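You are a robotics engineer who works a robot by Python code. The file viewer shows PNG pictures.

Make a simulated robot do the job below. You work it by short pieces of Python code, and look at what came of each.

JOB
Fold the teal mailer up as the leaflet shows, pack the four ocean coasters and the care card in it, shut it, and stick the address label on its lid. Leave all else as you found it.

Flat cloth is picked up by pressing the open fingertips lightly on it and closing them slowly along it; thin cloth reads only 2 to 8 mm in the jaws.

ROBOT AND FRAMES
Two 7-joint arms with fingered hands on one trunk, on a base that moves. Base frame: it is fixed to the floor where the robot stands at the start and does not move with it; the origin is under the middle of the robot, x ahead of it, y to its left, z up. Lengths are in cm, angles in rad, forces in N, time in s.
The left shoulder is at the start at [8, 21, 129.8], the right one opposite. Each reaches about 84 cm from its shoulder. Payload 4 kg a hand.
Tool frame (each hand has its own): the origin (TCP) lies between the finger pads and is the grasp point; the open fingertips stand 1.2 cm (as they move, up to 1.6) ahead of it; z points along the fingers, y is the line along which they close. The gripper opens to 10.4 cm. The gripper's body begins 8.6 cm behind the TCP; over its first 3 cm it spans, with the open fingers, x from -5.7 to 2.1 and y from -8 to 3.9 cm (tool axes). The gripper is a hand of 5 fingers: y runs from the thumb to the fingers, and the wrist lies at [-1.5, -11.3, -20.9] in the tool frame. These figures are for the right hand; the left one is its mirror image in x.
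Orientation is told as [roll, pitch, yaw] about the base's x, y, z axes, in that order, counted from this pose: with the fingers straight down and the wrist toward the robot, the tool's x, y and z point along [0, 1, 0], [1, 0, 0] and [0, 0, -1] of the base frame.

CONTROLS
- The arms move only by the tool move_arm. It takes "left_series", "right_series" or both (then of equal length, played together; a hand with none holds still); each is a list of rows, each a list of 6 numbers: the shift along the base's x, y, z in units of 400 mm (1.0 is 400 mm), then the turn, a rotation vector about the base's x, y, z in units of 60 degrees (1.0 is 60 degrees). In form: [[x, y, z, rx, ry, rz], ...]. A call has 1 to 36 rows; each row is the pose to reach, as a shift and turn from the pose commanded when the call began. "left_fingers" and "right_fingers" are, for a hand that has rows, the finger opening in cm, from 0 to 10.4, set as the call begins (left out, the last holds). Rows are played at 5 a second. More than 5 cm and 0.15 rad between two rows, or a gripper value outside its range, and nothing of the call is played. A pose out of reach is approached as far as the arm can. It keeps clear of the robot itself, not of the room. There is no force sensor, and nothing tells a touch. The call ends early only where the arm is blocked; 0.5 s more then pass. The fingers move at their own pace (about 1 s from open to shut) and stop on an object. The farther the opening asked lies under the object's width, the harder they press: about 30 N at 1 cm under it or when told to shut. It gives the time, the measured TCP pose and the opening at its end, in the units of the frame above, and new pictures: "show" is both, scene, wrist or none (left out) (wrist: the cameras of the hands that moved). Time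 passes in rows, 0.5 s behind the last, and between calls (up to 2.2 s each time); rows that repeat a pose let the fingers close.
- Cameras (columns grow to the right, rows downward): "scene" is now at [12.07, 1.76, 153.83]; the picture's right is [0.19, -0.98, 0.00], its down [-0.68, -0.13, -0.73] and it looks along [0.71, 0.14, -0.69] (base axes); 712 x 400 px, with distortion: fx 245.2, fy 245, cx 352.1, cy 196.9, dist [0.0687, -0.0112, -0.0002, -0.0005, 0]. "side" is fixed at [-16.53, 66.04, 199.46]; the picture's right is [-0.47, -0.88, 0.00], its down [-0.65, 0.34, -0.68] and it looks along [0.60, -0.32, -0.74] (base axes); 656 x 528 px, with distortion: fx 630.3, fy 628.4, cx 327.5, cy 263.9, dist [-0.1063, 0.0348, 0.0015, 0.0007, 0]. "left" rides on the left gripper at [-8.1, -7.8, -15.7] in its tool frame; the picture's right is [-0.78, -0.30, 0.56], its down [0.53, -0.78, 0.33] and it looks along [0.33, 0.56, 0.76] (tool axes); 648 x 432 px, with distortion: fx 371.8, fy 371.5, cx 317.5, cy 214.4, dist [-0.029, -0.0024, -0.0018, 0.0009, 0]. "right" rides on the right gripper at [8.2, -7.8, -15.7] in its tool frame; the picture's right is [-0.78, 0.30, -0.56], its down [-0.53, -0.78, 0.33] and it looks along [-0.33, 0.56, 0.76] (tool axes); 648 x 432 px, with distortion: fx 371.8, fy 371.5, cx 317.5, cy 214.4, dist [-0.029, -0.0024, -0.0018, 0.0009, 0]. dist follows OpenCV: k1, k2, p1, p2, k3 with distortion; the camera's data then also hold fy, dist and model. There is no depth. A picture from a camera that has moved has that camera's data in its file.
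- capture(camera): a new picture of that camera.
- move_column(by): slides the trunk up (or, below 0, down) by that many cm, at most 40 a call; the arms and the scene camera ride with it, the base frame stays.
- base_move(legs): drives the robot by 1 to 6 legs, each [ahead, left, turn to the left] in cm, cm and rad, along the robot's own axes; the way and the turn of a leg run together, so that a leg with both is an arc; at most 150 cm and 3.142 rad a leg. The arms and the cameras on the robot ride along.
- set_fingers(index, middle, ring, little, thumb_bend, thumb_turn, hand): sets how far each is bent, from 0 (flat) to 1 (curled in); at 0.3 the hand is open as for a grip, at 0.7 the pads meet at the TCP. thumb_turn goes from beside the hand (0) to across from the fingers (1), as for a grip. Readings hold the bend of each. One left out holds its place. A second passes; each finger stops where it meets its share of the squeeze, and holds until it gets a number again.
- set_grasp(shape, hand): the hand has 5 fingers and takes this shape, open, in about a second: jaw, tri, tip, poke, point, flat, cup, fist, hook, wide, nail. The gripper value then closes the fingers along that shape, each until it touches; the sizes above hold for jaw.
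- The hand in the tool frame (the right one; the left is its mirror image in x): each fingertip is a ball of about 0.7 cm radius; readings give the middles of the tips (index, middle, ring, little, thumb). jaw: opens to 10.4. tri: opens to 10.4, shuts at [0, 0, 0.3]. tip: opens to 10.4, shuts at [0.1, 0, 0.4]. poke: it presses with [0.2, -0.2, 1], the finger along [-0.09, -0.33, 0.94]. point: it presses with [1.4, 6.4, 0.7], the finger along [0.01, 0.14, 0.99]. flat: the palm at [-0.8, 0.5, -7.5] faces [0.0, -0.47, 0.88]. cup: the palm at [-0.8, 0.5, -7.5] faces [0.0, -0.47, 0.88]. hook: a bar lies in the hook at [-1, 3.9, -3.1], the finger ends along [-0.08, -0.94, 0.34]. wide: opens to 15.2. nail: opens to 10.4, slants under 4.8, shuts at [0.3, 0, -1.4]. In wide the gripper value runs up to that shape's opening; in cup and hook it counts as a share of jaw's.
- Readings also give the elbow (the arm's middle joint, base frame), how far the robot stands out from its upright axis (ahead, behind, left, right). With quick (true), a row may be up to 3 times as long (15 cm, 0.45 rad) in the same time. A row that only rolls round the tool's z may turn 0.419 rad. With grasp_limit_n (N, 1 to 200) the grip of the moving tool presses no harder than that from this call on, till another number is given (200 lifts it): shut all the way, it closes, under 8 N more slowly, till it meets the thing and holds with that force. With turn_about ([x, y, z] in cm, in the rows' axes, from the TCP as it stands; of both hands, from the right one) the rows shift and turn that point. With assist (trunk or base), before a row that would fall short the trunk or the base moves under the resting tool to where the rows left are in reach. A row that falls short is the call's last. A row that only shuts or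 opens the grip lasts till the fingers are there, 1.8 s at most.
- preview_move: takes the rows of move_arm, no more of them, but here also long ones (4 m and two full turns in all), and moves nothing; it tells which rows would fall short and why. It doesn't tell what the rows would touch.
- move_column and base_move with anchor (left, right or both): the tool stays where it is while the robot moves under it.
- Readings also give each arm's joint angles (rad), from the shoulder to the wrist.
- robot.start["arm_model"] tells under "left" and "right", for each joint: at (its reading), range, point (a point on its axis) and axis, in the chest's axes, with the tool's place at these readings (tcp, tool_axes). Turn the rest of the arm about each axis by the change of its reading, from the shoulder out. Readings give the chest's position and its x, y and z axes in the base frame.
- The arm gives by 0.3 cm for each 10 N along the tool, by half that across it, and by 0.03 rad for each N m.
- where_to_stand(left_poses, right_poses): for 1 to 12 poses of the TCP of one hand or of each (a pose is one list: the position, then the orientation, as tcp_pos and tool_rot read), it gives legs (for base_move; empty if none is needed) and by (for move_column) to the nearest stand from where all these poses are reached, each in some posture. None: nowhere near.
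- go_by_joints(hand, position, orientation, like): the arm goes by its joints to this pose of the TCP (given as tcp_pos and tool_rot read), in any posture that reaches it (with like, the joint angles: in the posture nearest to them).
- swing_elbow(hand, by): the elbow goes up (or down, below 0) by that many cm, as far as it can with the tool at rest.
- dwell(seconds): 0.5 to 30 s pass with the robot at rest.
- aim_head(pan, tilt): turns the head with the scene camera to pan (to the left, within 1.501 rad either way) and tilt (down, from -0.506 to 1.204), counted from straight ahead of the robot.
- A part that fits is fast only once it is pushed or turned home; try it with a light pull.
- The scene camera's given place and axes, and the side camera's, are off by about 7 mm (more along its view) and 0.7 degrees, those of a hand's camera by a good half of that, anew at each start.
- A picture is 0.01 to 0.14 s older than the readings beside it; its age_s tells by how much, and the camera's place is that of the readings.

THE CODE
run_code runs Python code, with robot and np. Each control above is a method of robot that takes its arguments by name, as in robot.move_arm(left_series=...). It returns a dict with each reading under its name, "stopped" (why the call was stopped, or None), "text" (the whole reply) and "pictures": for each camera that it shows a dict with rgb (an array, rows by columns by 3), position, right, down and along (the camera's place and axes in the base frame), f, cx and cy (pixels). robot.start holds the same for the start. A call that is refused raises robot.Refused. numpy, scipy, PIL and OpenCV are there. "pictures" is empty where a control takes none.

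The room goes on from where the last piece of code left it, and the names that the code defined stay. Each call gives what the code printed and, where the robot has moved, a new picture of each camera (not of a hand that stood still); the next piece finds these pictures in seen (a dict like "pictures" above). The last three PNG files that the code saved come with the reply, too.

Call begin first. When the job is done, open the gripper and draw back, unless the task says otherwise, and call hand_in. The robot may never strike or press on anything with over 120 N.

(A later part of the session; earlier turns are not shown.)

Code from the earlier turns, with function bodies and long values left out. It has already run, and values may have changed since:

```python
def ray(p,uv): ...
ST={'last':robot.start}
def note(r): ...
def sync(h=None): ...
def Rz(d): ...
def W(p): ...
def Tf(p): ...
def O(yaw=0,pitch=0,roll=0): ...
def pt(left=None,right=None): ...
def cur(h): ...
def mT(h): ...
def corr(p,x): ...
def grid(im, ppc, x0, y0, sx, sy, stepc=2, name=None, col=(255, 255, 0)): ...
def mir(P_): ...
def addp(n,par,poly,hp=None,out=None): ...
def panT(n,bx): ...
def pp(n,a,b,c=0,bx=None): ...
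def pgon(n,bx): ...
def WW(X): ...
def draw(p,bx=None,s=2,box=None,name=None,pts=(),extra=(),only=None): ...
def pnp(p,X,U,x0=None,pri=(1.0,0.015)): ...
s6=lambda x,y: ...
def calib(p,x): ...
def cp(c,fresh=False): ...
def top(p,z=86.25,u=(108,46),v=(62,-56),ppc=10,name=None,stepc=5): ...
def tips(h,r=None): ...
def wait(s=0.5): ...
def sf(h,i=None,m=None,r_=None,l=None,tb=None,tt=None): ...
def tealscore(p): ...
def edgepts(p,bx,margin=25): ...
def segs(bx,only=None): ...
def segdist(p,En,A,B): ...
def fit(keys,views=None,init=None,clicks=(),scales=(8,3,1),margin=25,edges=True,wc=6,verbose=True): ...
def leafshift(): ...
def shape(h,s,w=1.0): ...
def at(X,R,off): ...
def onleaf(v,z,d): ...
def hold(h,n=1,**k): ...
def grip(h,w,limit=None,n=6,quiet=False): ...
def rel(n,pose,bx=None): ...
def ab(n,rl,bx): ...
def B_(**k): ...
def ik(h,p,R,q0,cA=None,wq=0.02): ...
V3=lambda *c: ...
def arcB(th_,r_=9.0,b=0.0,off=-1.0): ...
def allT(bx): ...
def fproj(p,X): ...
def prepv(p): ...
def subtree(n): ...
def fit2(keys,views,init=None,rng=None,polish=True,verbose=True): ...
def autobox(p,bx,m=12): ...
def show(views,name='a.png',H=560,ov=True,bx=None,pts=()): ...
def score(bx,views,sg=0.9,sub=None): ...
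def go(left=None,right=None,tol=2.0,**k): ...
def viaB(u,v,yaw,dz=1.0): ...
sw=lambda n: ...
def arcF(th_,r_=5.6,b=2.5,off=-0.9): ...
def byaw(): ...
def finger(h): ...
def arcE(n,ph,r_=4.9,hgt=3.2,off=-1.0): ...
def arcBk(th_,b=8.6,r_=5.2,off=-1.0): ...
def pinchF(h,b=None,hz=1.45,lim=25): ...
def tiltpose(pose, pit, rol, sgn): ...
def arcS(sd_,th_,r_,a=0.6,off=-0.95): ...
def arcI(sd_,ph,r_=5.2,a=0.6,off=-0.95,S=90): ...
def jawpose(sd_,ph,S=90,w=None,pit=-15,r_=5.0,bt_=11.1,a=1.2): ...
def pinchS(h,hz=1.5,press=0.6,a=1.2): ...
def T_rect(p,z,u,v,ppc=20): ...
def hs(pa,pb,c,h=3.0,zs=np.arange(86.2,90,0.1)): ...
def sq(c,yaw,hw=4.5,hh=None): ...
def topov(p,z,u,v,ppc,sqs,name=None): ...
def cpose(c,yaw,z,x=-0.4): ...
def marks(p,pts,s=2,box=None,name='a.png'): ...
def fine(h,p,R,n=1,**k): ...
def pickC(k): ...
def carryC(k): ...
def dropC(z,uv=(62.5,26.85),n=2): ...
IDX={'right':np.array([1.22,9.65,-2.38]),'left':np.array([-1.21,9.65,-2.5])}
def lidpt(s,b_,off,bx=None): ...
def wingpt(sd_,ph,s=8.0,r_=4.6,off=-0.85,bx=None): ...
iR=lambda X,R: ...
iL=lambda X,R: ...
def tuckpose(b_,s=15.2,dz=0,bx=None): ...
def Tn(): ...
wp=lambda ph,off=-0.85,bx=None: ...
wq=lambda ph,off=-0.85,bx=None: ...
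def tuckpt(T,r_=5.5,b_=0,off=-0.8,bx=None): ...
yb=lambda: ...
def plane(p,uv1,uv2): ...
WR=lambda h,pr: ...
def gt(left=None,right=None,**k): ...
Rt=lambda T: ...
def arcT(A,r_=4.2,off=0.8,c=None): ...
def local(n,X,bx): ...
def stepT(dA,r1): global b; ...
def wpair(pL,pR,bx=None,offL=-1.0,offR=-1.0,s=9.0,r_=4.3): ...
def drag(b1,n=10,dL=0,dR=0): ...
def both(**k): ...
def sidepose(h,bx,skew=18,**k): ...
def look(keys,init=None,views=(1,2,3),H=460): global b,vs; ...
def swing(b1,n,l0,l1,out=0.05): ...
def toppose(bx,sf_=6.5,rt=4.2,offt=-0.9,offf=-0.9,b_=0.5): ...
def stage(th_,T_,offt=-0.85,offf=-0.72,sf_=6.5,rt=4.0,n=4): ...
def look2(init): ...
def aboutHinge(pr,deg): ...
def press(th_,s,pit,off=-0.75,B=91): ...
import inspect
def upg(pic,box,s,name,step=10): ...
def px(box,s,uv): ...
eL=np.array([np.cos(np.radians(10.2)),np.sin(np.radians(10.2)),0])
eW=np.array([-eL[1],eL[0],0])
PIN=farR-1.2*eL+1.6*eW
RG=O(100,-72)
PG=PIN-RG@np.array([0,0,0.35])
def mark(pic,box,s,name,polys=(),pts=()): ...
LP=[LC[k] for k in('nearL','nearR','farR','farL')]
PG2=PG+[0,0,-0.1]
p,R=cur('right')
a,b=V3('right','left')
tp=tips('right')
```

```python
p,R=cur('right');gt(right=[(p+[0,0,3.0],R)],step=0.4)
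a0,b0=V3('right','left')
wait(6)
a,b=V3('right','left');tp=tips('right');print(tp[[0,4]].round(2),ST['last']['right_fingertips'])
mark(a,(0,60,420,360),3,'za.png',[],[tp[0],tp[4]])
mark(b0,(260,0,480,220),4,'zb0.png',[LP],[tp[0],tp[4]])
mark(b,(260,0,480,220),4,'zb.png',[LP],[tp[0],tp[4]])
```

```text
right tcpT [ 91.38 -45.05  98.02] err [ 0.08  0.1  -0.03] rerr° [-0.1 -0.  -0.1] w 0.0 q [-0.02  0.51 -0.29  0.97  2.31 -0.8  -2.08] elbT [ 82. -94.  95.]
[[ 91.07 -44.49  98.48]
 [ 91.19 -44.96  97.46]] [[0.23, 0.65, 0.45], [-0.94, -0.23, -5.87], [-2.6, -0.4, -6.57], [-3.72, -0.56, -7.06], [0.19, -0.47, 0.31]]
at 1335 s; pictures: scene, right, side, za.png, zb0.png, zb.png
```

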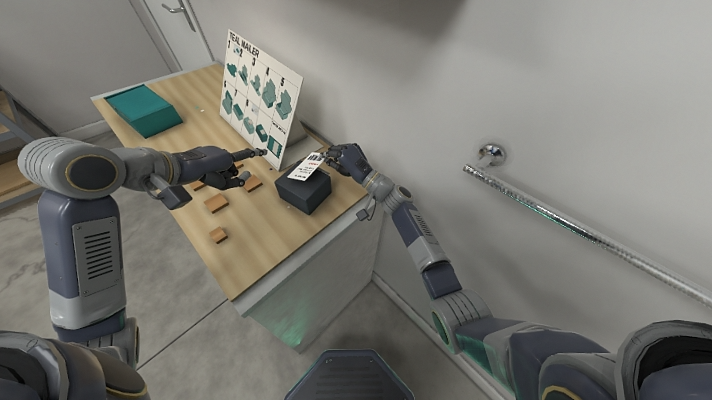

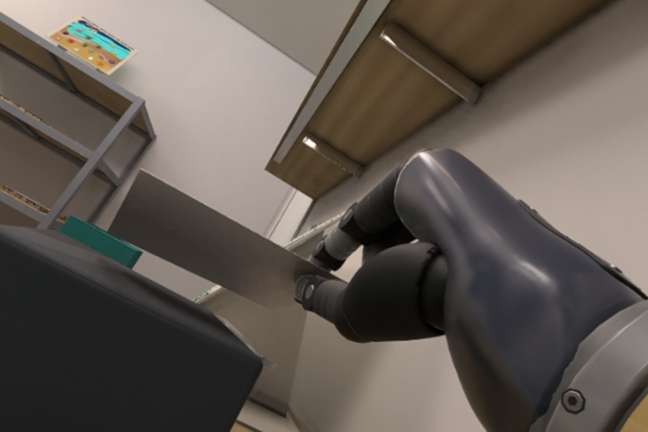

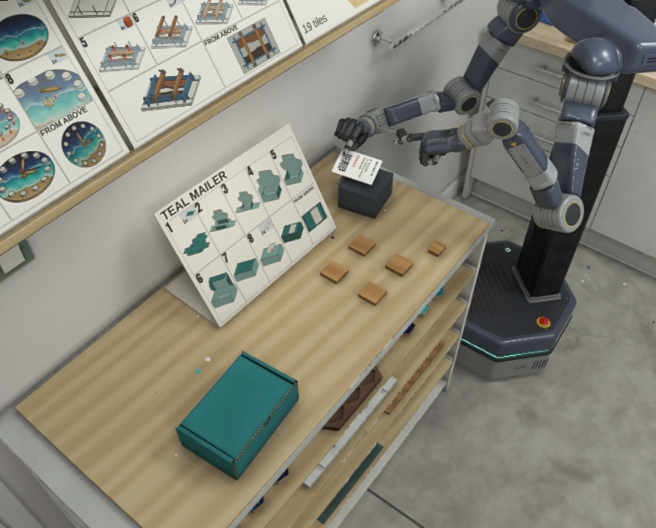

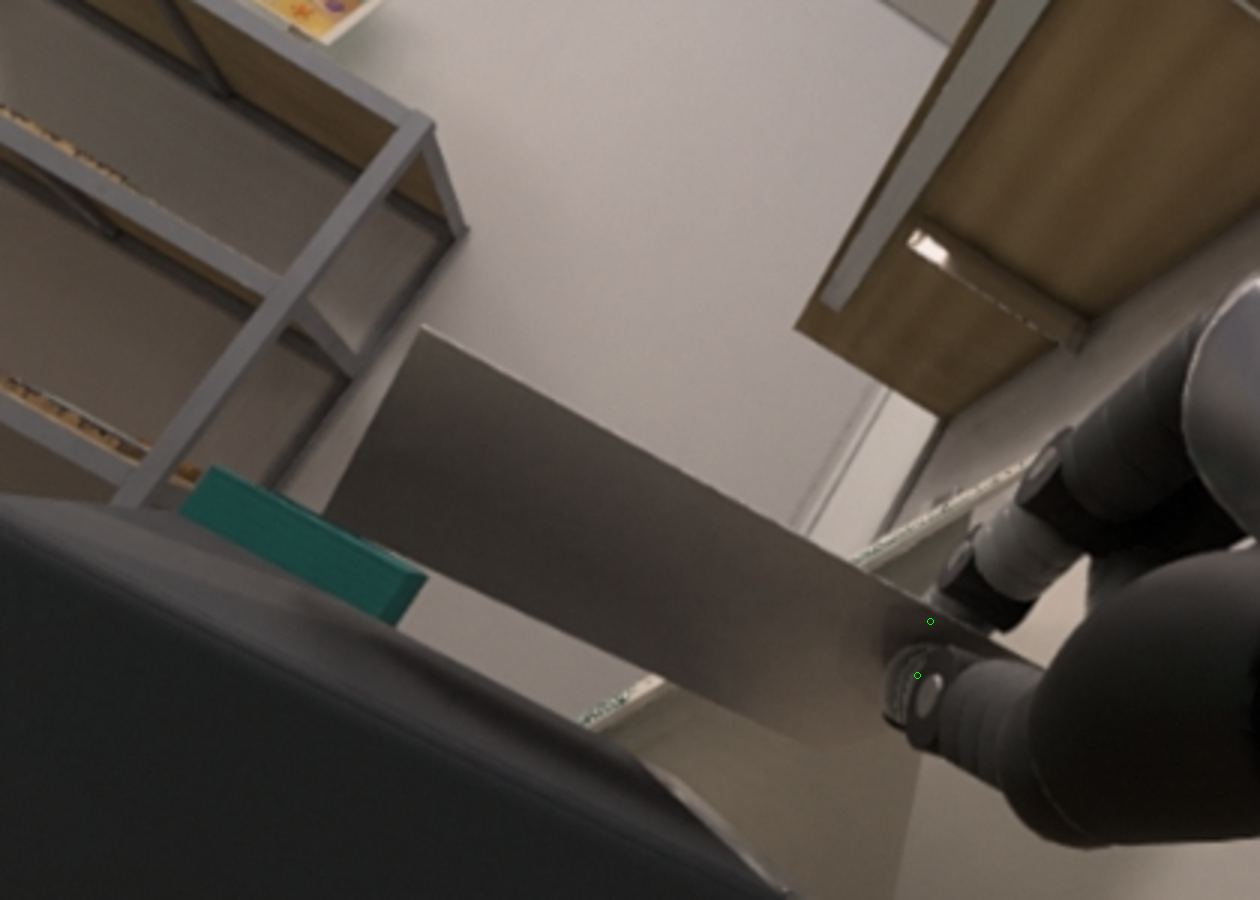

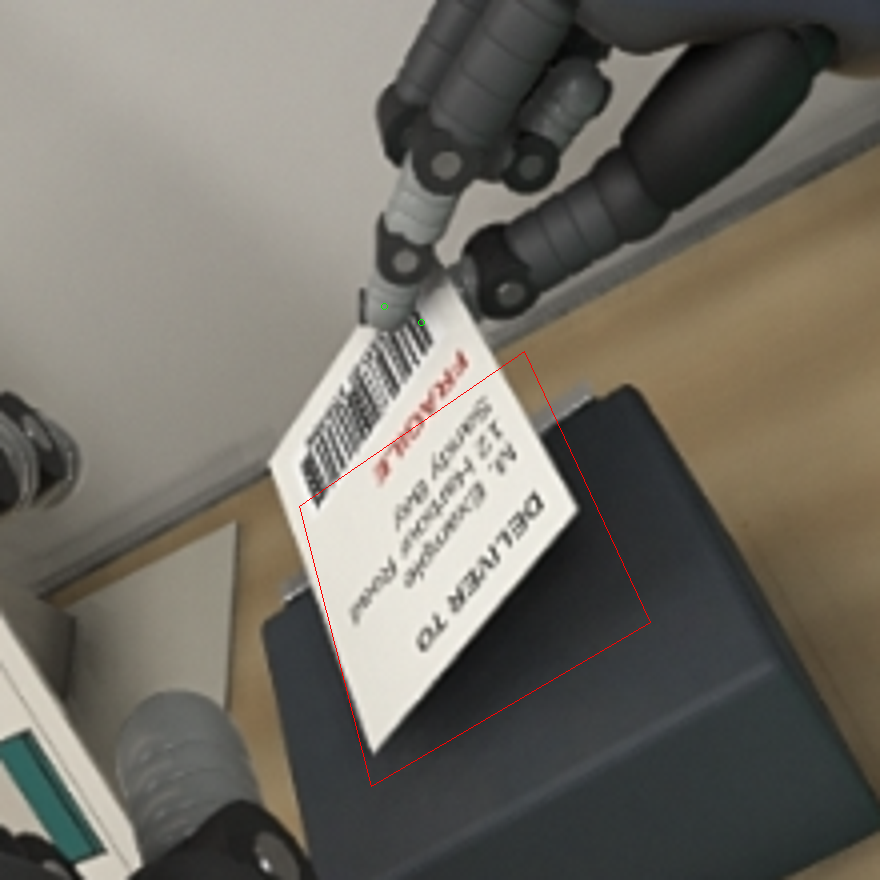

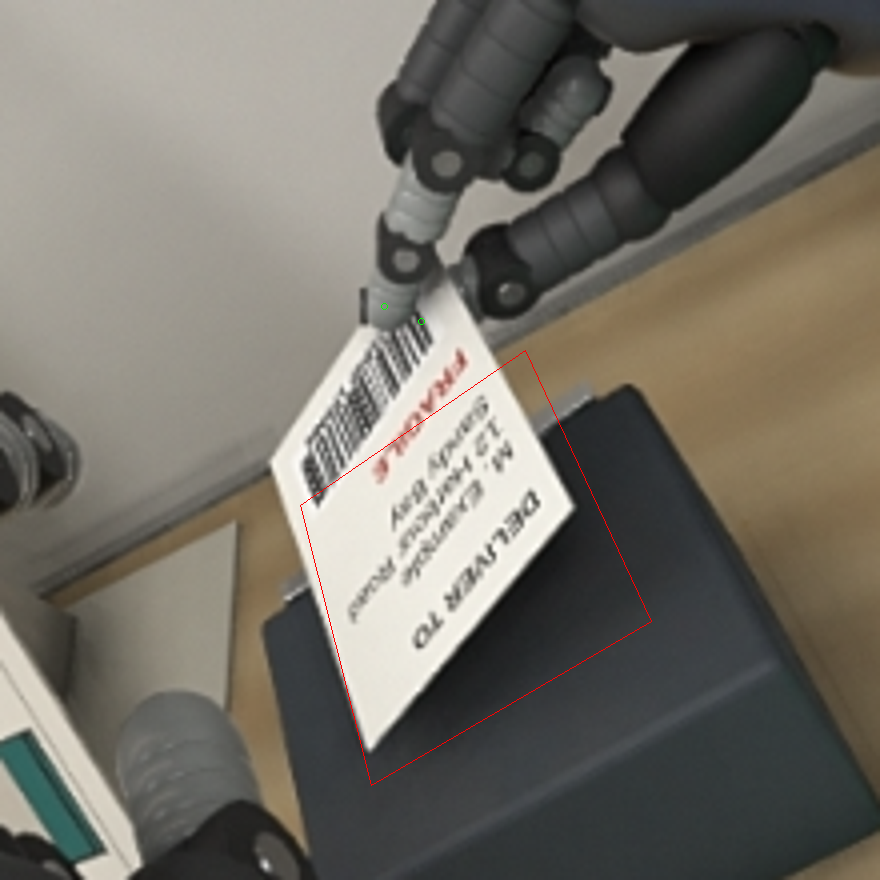

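```python
from scipy.optimize import least_squares
from scipy.spatial.transform import Rotation as Rot
LM={'TL':[5.7,3.8,0],'TR':[5.7,-3.8,0],'BL':[-5.7,3.8,0],'BR':[-5.7,-3.8,0]}   # x: up the page, y: page left, z: printed side
def lfit(obs,c0,R0_):
    def f(x):
        R=Rot.from_rotvec(x[3:]).as_matrix()@R0_;out=[]
        for pic,k,uv in obs:
            o,d=ray(pic,uv);X=W(x[:3]+R@np.array(LM[k]))-o;out+=list(X-d*(X@d))
        return out
    s=least_squares(f,np.r_[c0,0,0,0]);R=Rot.from_rotvec(s.x[3:]).as_matrix()@R0_
    print('label fit rms',np.sqrt(np.mean(np.square(s.fun))*3).round(3));return s.x[:3],R
def lcorn(c,R): return [c+R@np.array(LM[k]) for k in('TL','TR','BR','BL')]
obs=[(a,'TL',px((0,60),3,(423,325))),(a,'TR',px((0,60),3,(322,515))),(a,'BR',px((0,60),3,(835,752))),
     (b,'TL',px((260,0),4,(575,510))),(b,'TR',px((260,0),4,(369,752))),(b,'BR',px((260,0),4,(270,461)))]
c,RLb=lfit(obs,[86.5,-43.5,97],Rz(190))
p,R=mT('right');print(c.round(2),RLb.round(3));print('in tool',((c-p)@R).round(2),(R.T@RLb).round(3))
pin=p+R@[0.1,0,0.35];print('pinch in label',((pin-c)@RLb).round(2))
print(np.round(lcorn(c,RLb),2))
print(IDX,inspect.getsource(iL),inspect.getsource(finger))
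print(cur('left'),tips('left').round(1))
```

```text
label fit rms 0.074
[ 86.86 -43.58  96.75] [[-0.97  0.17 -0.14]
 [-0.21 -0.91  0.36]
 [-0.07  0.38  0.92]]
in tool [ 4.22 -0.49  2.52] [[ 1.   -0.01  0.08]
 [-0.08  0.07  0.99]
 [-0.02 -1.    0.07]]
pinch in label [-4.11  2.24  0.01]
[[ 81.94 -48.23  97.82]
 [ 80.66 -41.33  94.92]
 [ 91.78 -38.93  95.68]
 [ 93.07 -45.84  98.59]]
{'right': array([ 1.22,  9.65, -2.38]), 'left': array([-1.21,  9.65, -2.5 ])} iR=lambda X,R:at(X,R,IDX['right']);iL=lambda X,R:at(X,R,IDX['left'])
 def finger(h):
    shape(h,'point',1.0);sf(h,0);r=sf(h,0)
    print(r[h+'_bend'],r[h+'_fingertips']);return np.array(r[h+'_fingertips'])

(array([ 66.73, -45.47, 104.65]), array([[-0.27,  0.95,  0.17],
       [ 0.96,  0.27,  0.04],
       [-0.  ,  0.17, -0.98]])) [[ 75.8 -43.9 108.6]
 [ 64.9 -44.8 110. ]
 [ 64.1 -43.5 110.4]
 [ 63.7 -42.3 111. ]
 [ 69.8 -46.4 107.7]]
at 1335 s; pictures: none, as the robot has not moved
```

```python
LT=[((c-p)@R),R.T@RLb]   # label in the right tool
RP=O(100,-85);PP=np.array([87.5,-50,99.5])
gt(right=[(PP,RP)],step=1.0,rstep=0.06)
sf('left',0.3);r=sf('left',0.3);print(r['left_bend'],r['left_fingertips'])
IL=np.array(r['left_fingertips'][0])
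def lnow():
    p,R=mT('right');return p+R@LT[0],R@LT[1]
def pushpt(ang,gap=0.0,xl=4.0,dz=-0.5):
    p,R=mT('right');pin=p+R@[0.1,0,0.35];c,Rl=lnow()
    X=c+Rl@[xl,3.8+0.75+gap,0];Q=Rot.from_rotvec(-np.radians(ang)*R[:,1]).as_matrix()
    return pin+Q@(X-pin)+[0,0,dz]
RLp=O(10,-5)
for g in (0,30,60,90): print(g,pushpt(g).round(2))
X0=pushpt(0,1.5)
way=[at(X0+[-6,0,5],RLp,IL),at(X0+[0,0,4],RLp,IL)]
pt(left=way+[at(X0,RLp,IL)]+[at(pushpt(g),RLp,IL) for g in (0,30,60,90)]);print(way[0][0],WR('left',way[0]))
```

```text
right tcpT [ 87.55 -50.07  99.41] err [ 0.05 -0.07 -0.09] rerr° [-0.1 -0.  -0.2] w 0.0 q [-0.1   0.33 -0.18  1.08  2.5  -0.98 -2.29] elbT [ 78. -98.  93.]
[0.31, 1.0, 1.0, 1.0, 0.99, 0.87] [[-0.66, 5.83, 0.25], [1.03, -0.68, -5.71], [2.49, -1.02, -6.18], [3.73, -1.01, -6.72], [-1.86, 3.11, -2.68]]
0 [ 79.91 -53.54  98.65]
30 [ 79.02 -49.29  98.26]
60 [ 80.38 -45.17  97.91]
90 [ 83.62 -42.27  97.71]
every row is in reach
left fingertips at the last pose, as now bent (base frame): [[93.7, -1.9, 97.7], [87.0, -4.7, 103.1], [85.9, -3.7, 103.6], [85.1, -2.7, 104.0], [91.9, -4.7, 100.4]]
[ 68.33 -55.36 103.63] [ 55.19 -56.15 123.47]
at 1339 s; pictures: scene, right, left, side
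```

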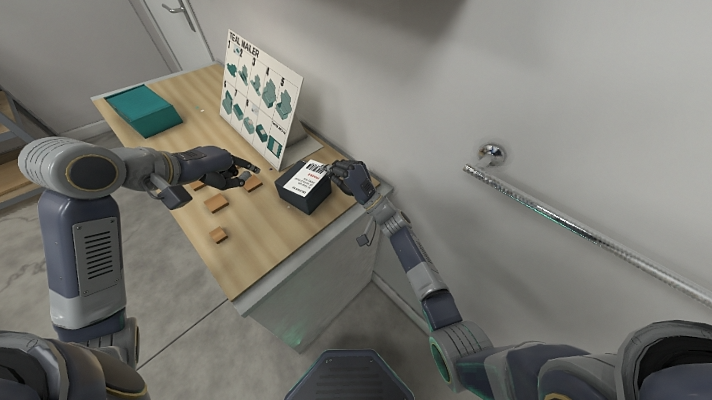

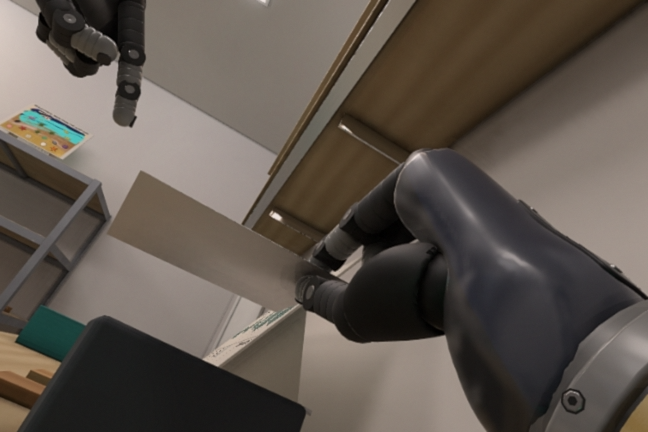

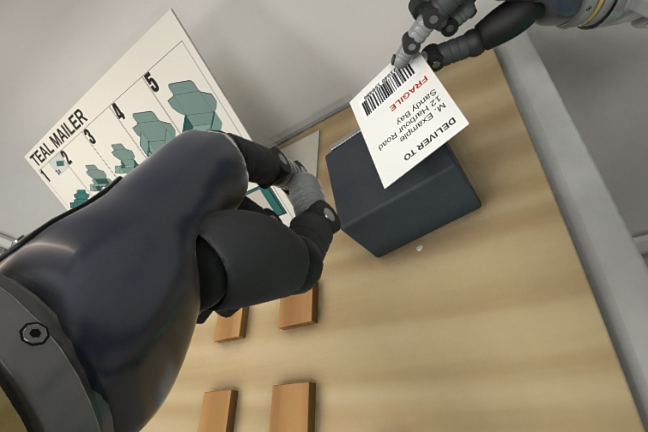

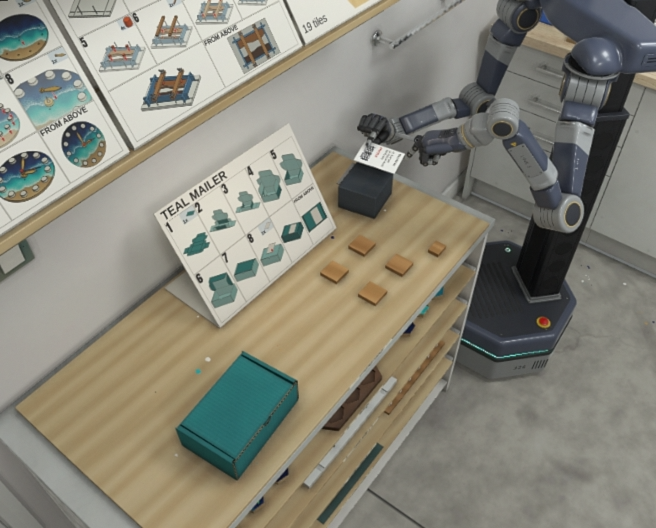

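```python
gt(left=way+[at(X0,RLp,IL)],step=1.5)
print(tips('left')[0].round(2),X0.round(2))
a,b=V3('right','left');mark(a,(0,60,420,360),3,'z0.png',[lcorn(*lnow())],[tips('left')[0]])
gt(left=[at(pushpt(g),RLp,IL) for g in (0,10,20,30)],step=0.5)
a,b=V3('right','left');mark(a,(0,60,420,360),3,'za.png',[lcorn(*lnow())],[tips('left')[0]])
mark(b,(160,0,560,300),3,'zb.png',[lcorn(*lnow())],[tips('left')[0]])
```

```text
left tcpT [ 74.28 -55.27  98.62] err [-0.05  0.08 -0.01] rerr° [ 0.   0.2 -0. ] w 2.73 q [ 0.84  0.62 -1.02  2.12  0.73 -1.59  0.02] elbT [ 40. -58.  97.]
[ 80.14 -54.91  98.86] [ 80.18 -54.99  98.89]
  left tcpT [ 73.24 -49.63  97.99] err [ 0.05  0.04 -0.  ] rerr° [ 0.   0.2 -0. ] w 2.81 q [ 0.91  0.66 -0.94  1.98  0.84 -1.55 -0.15] elbT [ 39. -57.  97.]
at 1346 s; pictures: scene, left, side, z0.png, za.png, zb.png
```

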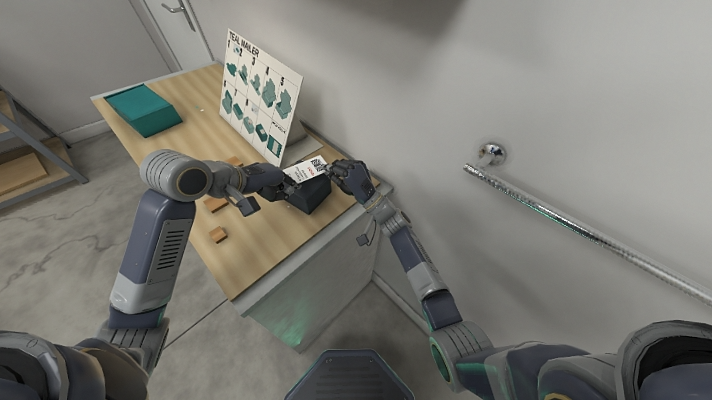

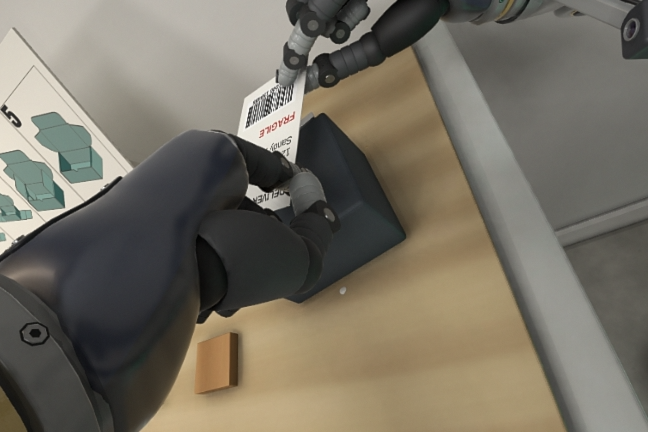

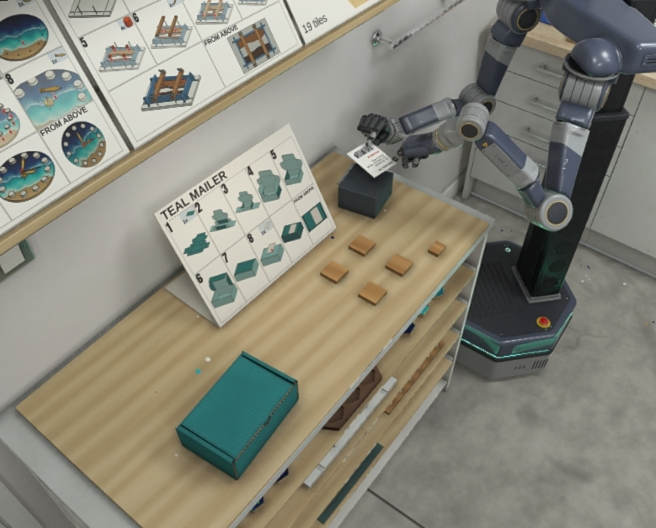

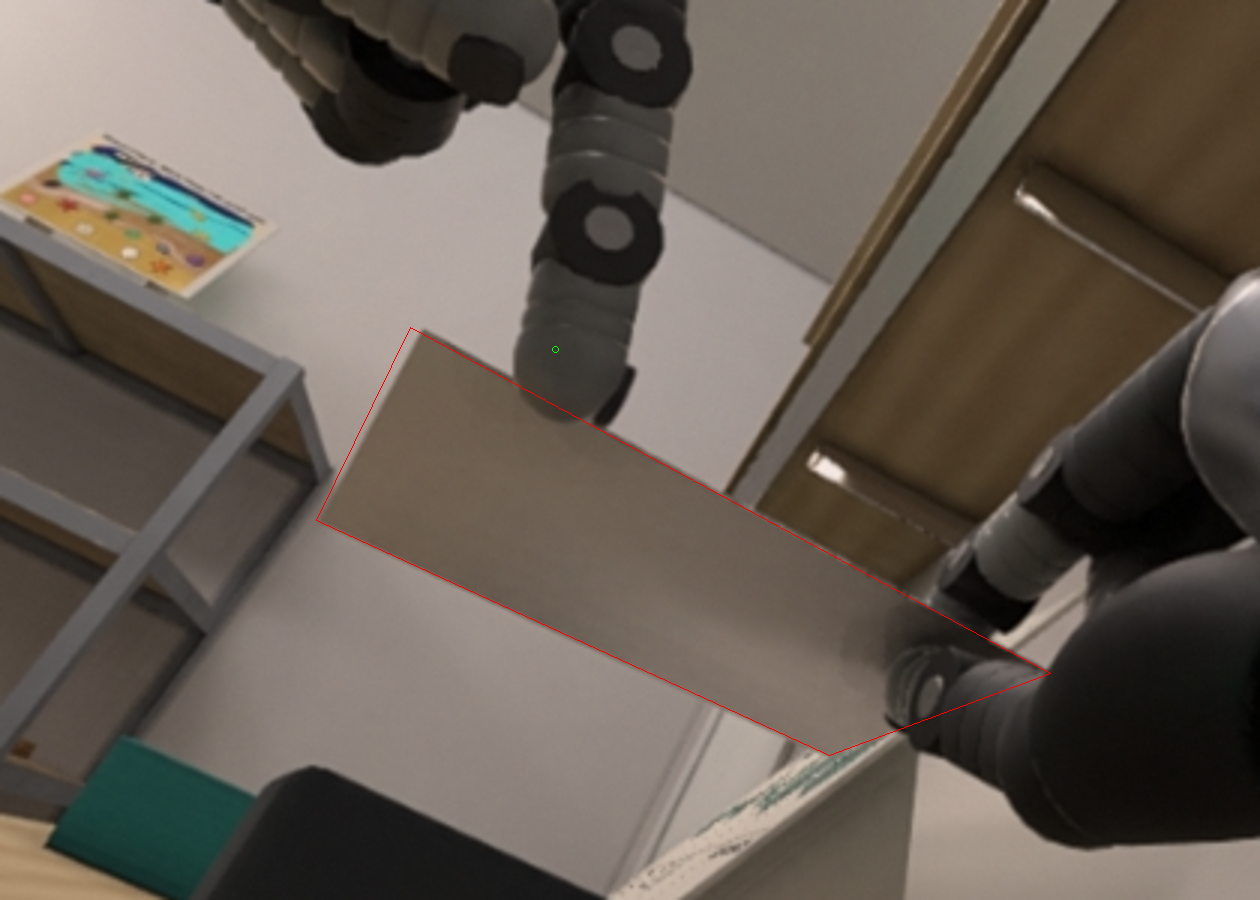

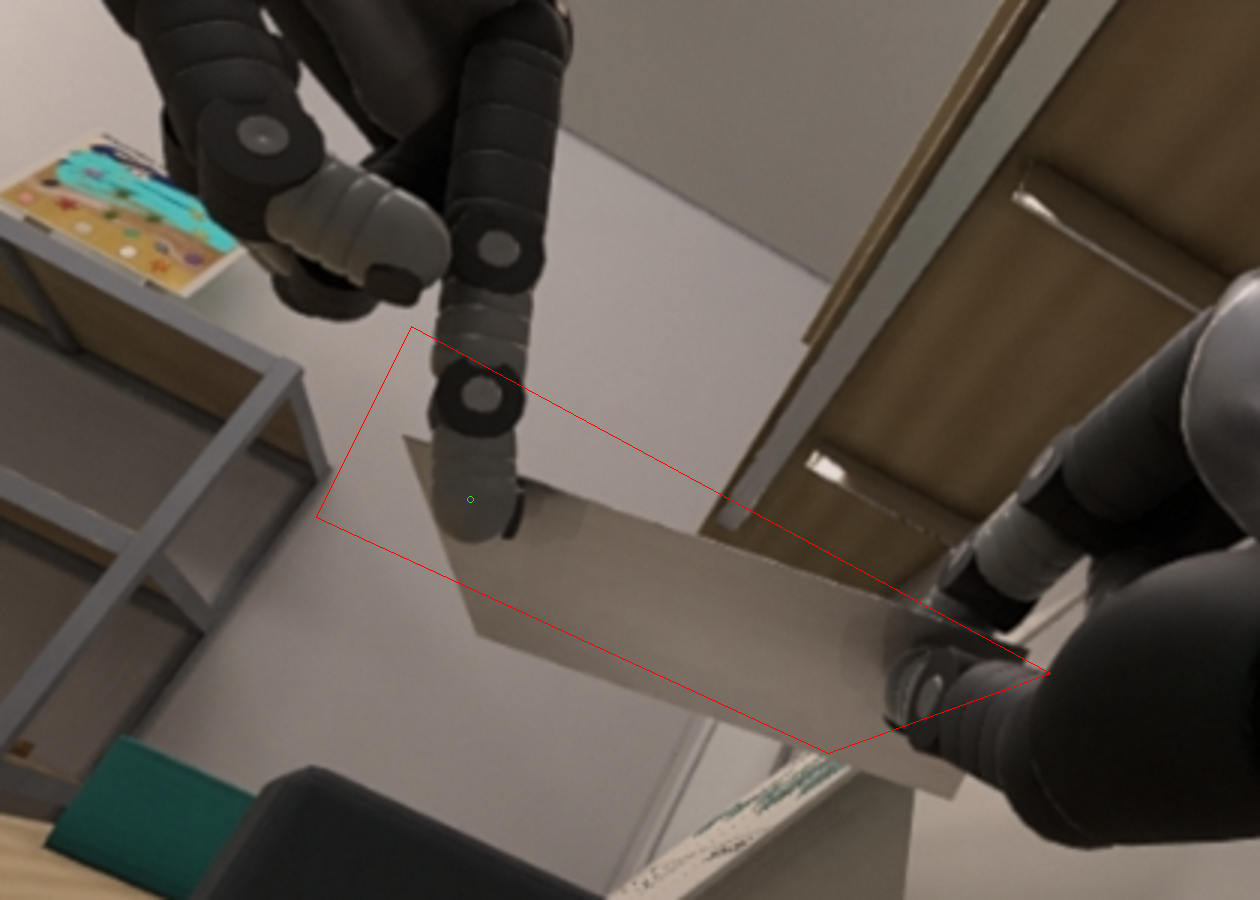

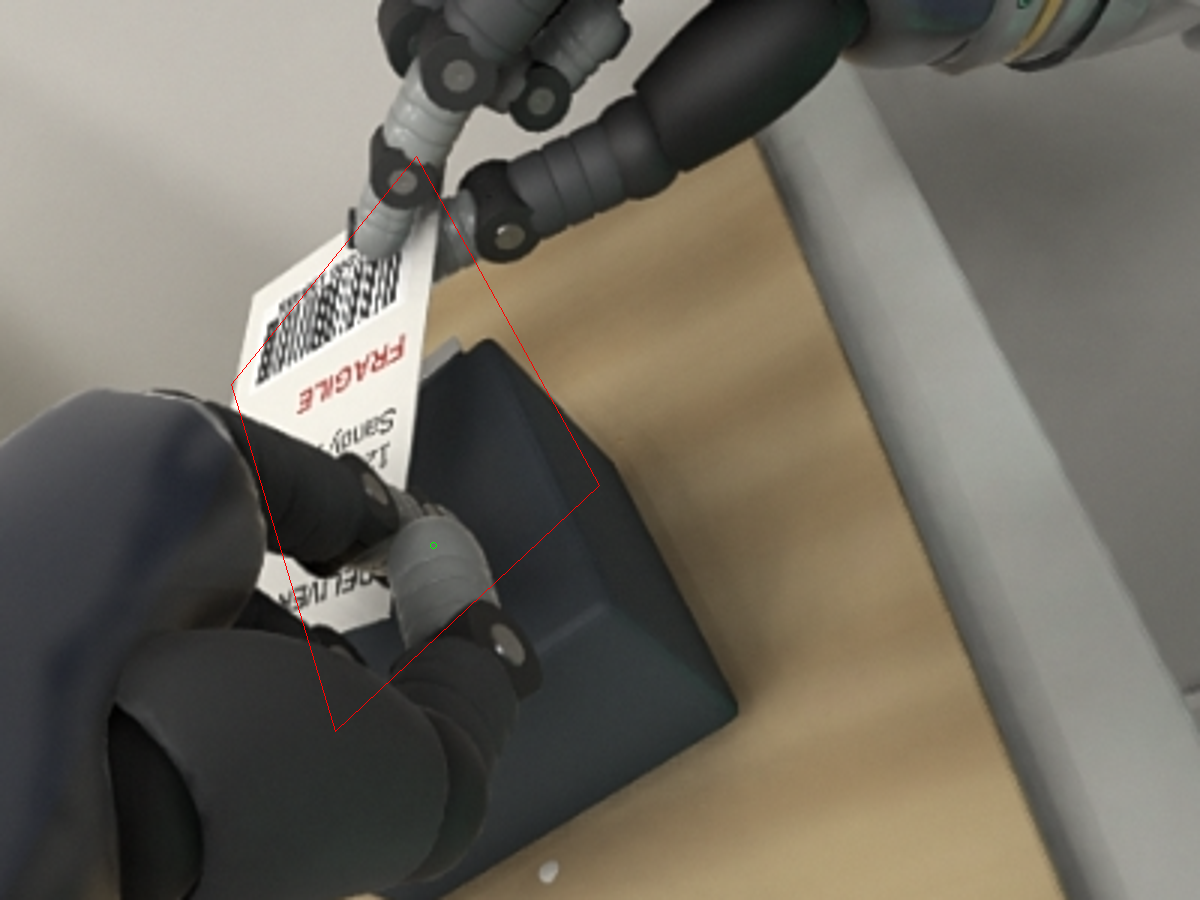

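```python
def lrep(c,RLb):
    p,R=mT('right');pin=p+R@[0.1,0,0.35];M=R.T@RLb
    print('pinch in label',((pin-c)@RLb).round(2),'swivel',np.degrees(np.arctan2(M[2,0],M[0,0])).round(1),'normal in tool',M[:,2].round(2))
    return [((c-p)@R),M]
obs=[(a,k,px((0,60),3,uv)) for k,uv in [('TL',(401,434)),('TR',(478,635)),('BR',(951,800)),('BL',(1028,652))]]+[(b,k,px((160,0),3,uv)) for k,uv in [('TL',(388,618)),('BR',(253,295))]]
c,RLb=lfit(obs,lnow()[0],Rz(160));T30=lrep(c,RLb)
gt(left=[at(pushpt(g),RLp,IL) for g in (40,50,60)],step=0.5)
a,b=V3('right','left');mark(a,(0,60,420,360),3,'za.png',[],[tips('left')[0]])
mark(b,(160,0,560,300),3,'zb.png',[],[tips('left')[0]])
```

```text
label fit rms 0.051
pinch in label [-4.09  2.33  0.03] swivel 26.7 normal in tool [-0.01  1.    0.06]
  left tcpT [ 74.65 -45.32  97.77] err [0.11 0.23 0.1 ] rerr° [-0.1  0.2 -0. ] w 2.71 q [ 0.87  0.74 -0.91  1.81  0.89 -1.48 -0.22] elbT [ 40. -55.  99.]
at 1348 s; pictures: scene, left, side, za.png, zb.png
```

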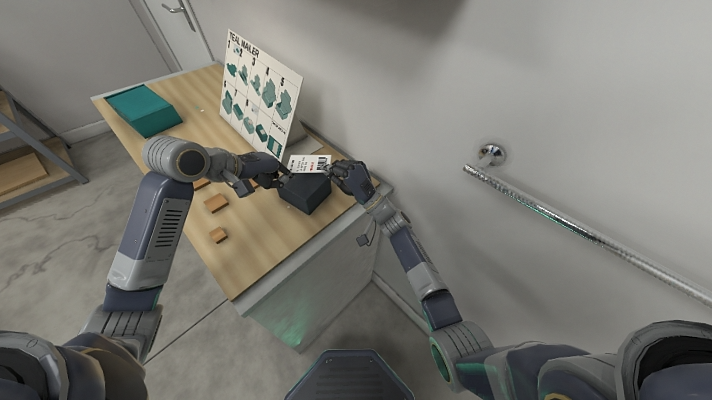

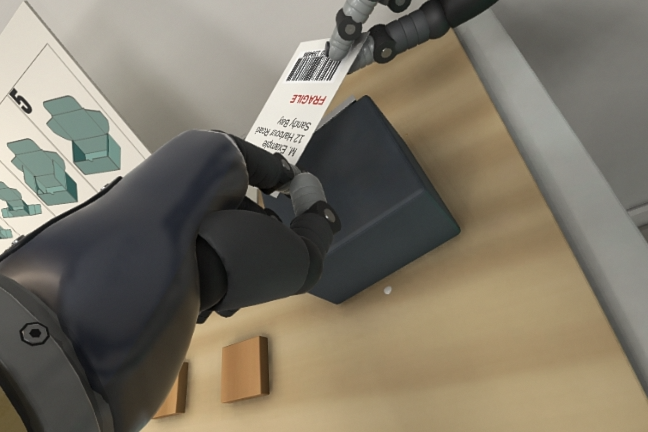

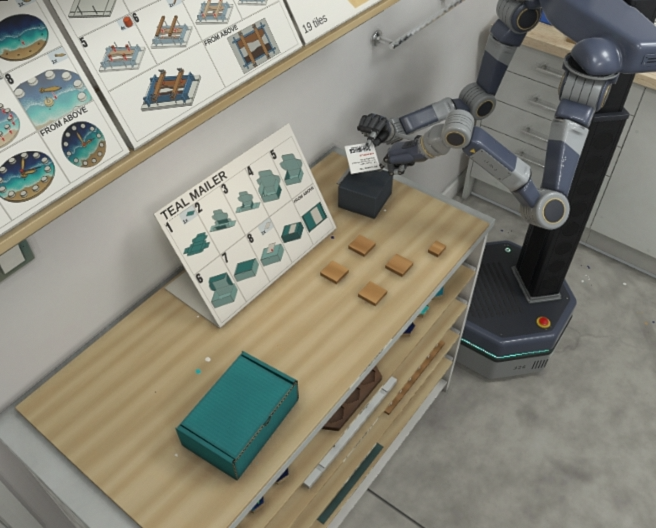

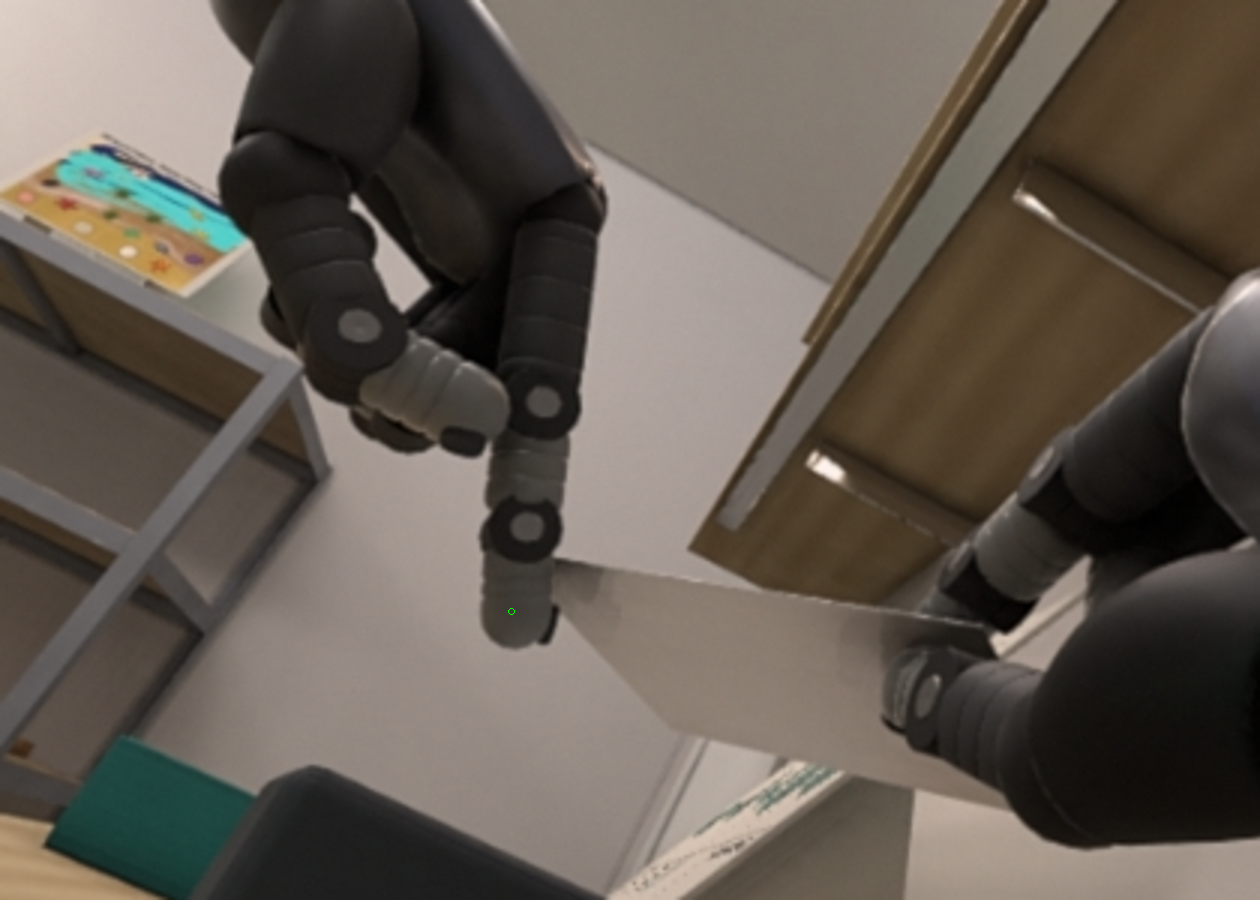

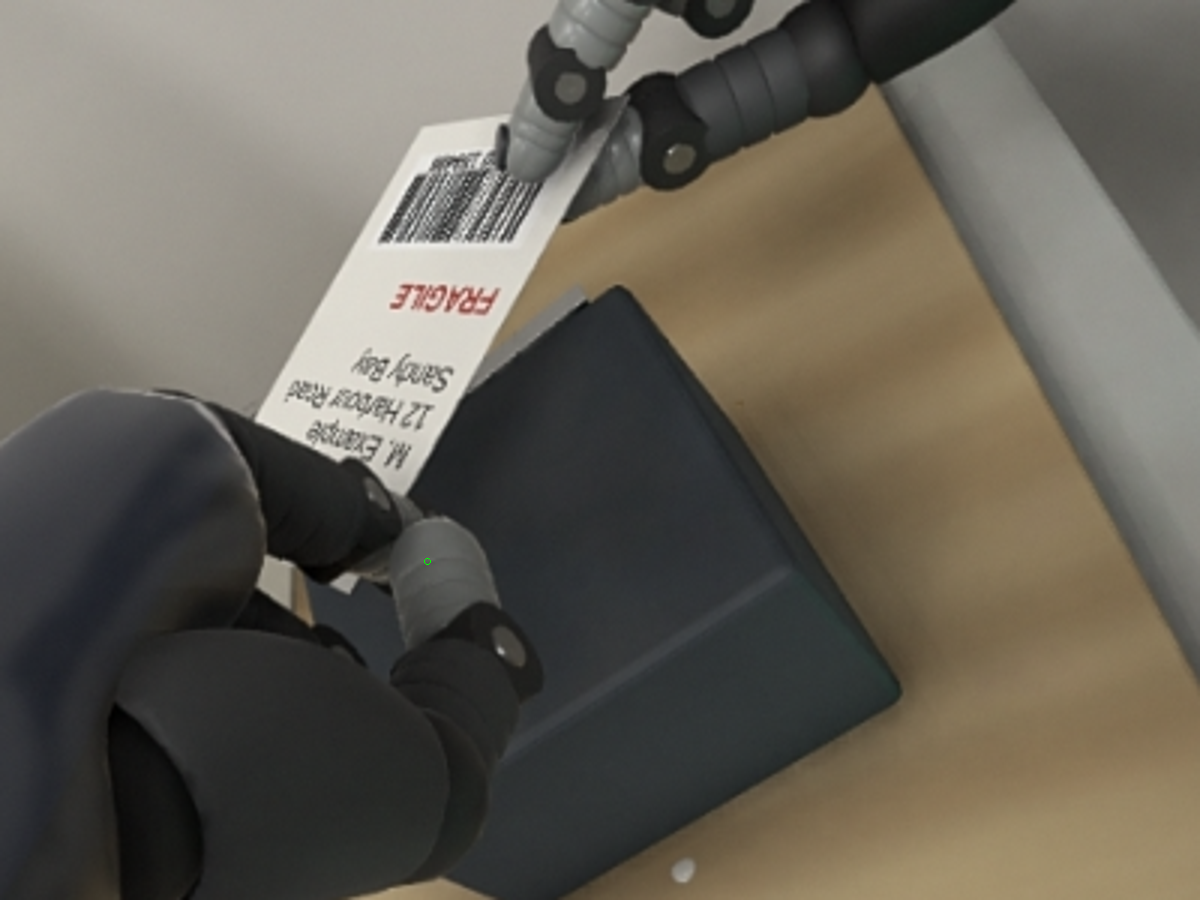

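```python
gt(left=[at(pushpt(g,dz=-0.3),RLp,IL) for g in (70,80,88)],step=0.5)
X=pushpt(88,dz=-0.3)
gt(left=[at(X+[-2.5,0,0.3],RLp,IL),at(X+[-8,2,5],RLp,IL)],step=1.0)
a,b=V3('right','left');mark(a,(0,60,420,360),3,'za.png',[],[tips('left')[0]])
mark(b,(160,0,560,300),3,'zb.png',[],[tips('left')[0]])
```

```text
left tcpT [ 77.62 -42.69  97.8 ] err [0.1  0.09 0.13] rerr° [-0.   0.1  0.1] w 3.07 q [ 0.77  0.83 -0.88  1.66  0.91 -1.41 -0.24] elbT [ 41. -53. 101.]
  left tcpT [ 69.53 -40.62 102.61] err [-0.01  0.16 -0.07] rerr° [ 0.  -0.   0.1] w 2.65 q [ 0.96  0.89 -0.78  1.75  1.08 -1.59 -0.31] elbT [ 38. -53. 102.]
at 1353 s; pictures: scene, left, side, za.png, zb.png
```

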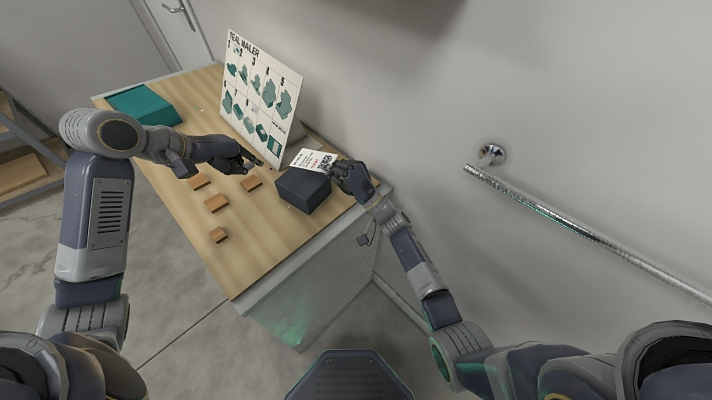

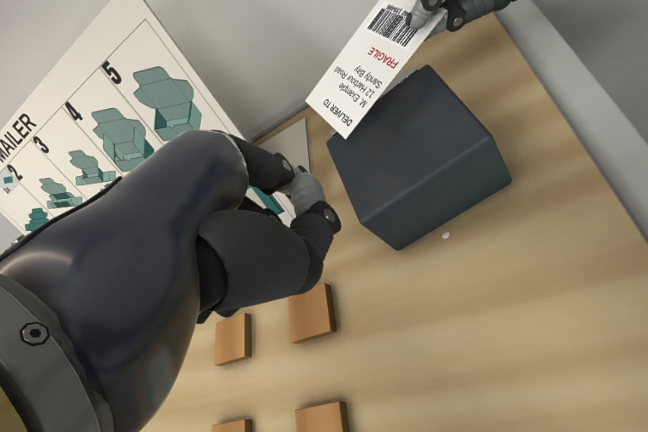

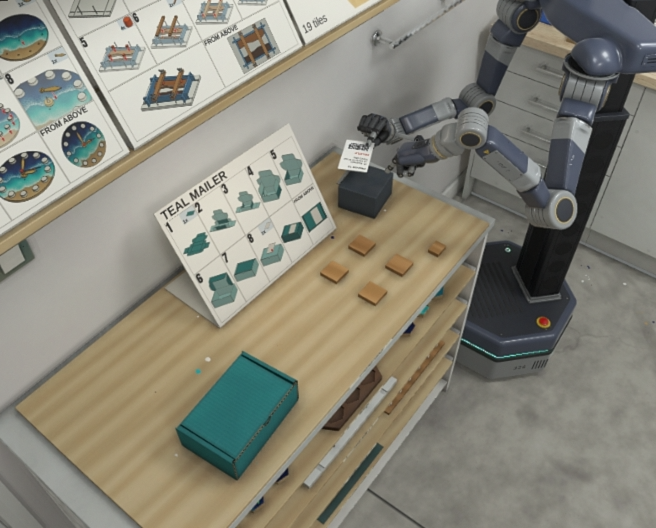

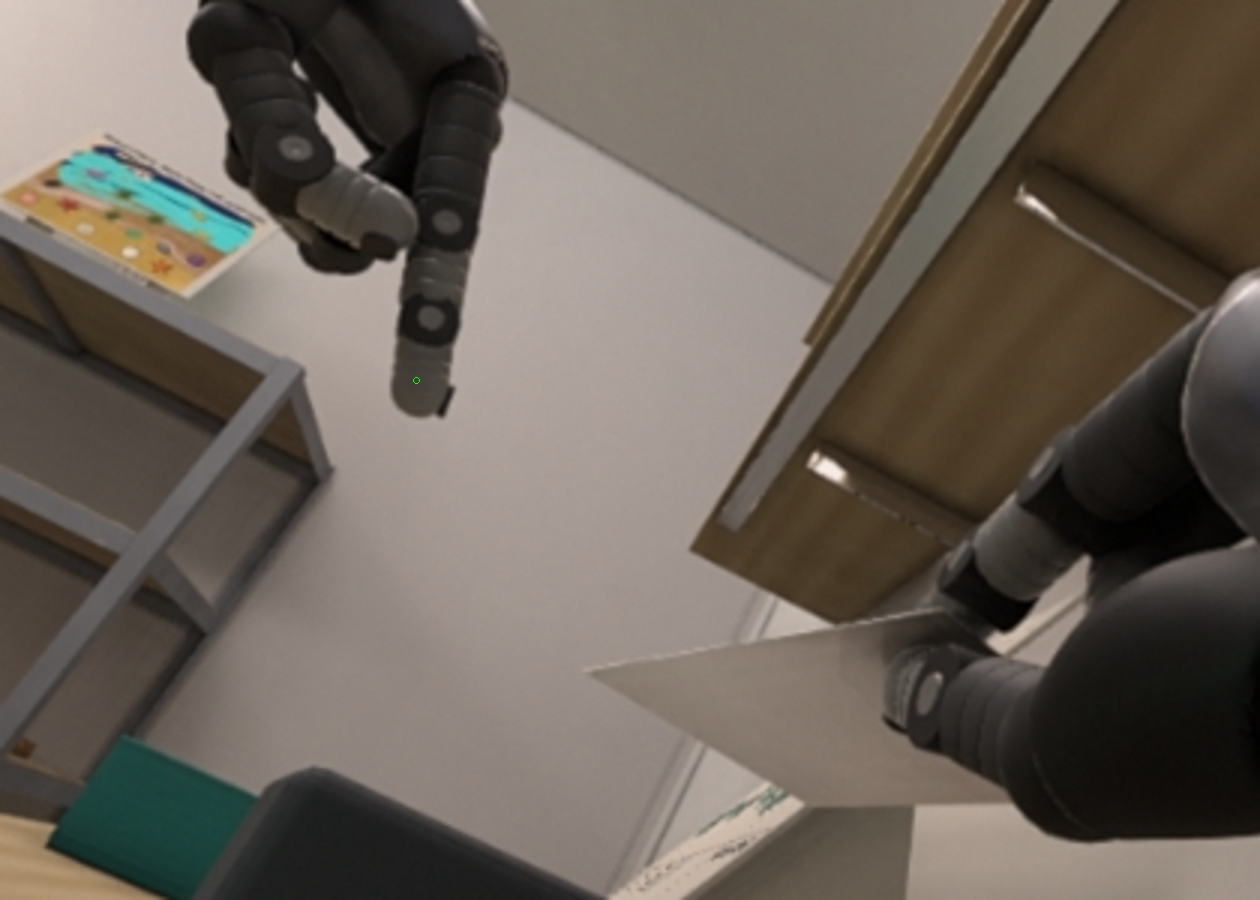

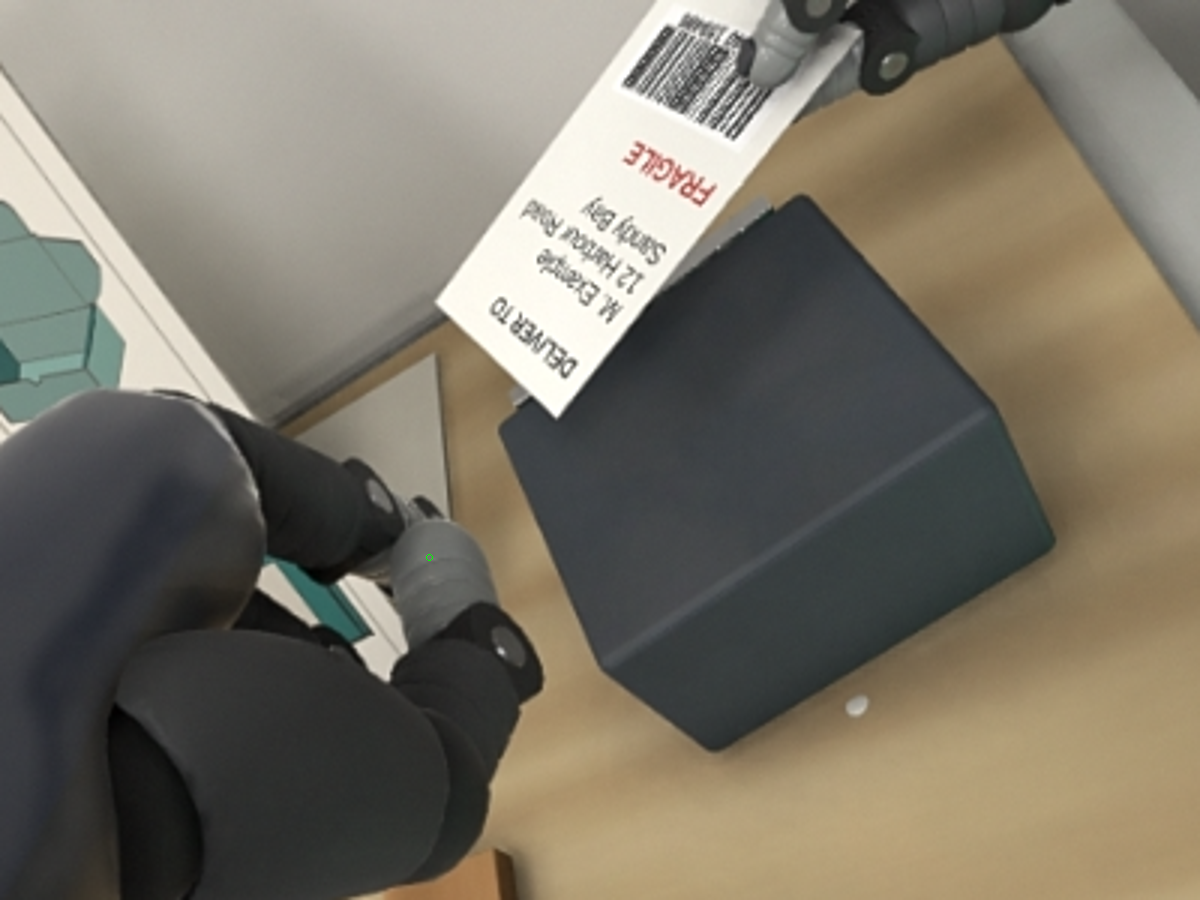

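```python
obs=[(a,k,px((0,60),3,uv)) for k,uv in [('TL',(583,670)),('TR',(808,807)),('BL',(937,607))]]+[(b,k,px((160,0),3,uv)) for k,uv in [('TL',(558,418)),('TR',(436,303)),('BL',(864,29))]]
c,RLb=lfit(obs,mT('right')[0]+[1,4,0],Rz(100));LT=lrep(c,RLb)
def bm(legs,**k):
    r=robot.base_move(legs=legs,**k);note(r);sync();print(r['stopped'],Tf([*r['robot x, y, heading'][:2],0]).round(1),round(np.degrees(r['robot x, y, heading'][2])-25.5,1),cur('right')[0].round(1),cur('left')[0].round(1));return r
r=robot.move_column(by=8);note(r);sync()
r=bm([[-22.7,23.5,0]])
if not r['stopped']: r=bm([[36,34.8,0]])
```

```text
label fit rms 0.09
pinch in label [-4.13  2.34  0.07] swivel 76.2 normal in tool [0.03 1.   0.03]
None [ 20.1 -95.2   0. ] 46.2 [ 54.8 -50.  107.4] [ 36.8 -40.8 110.5]
None [ 19.6 -44.7   0. ] 46.1 [ 54.6   0.3 107.4] [ 36.5   9.4 110.7]
at 1361 s; pictures: scene, right, left, side
```

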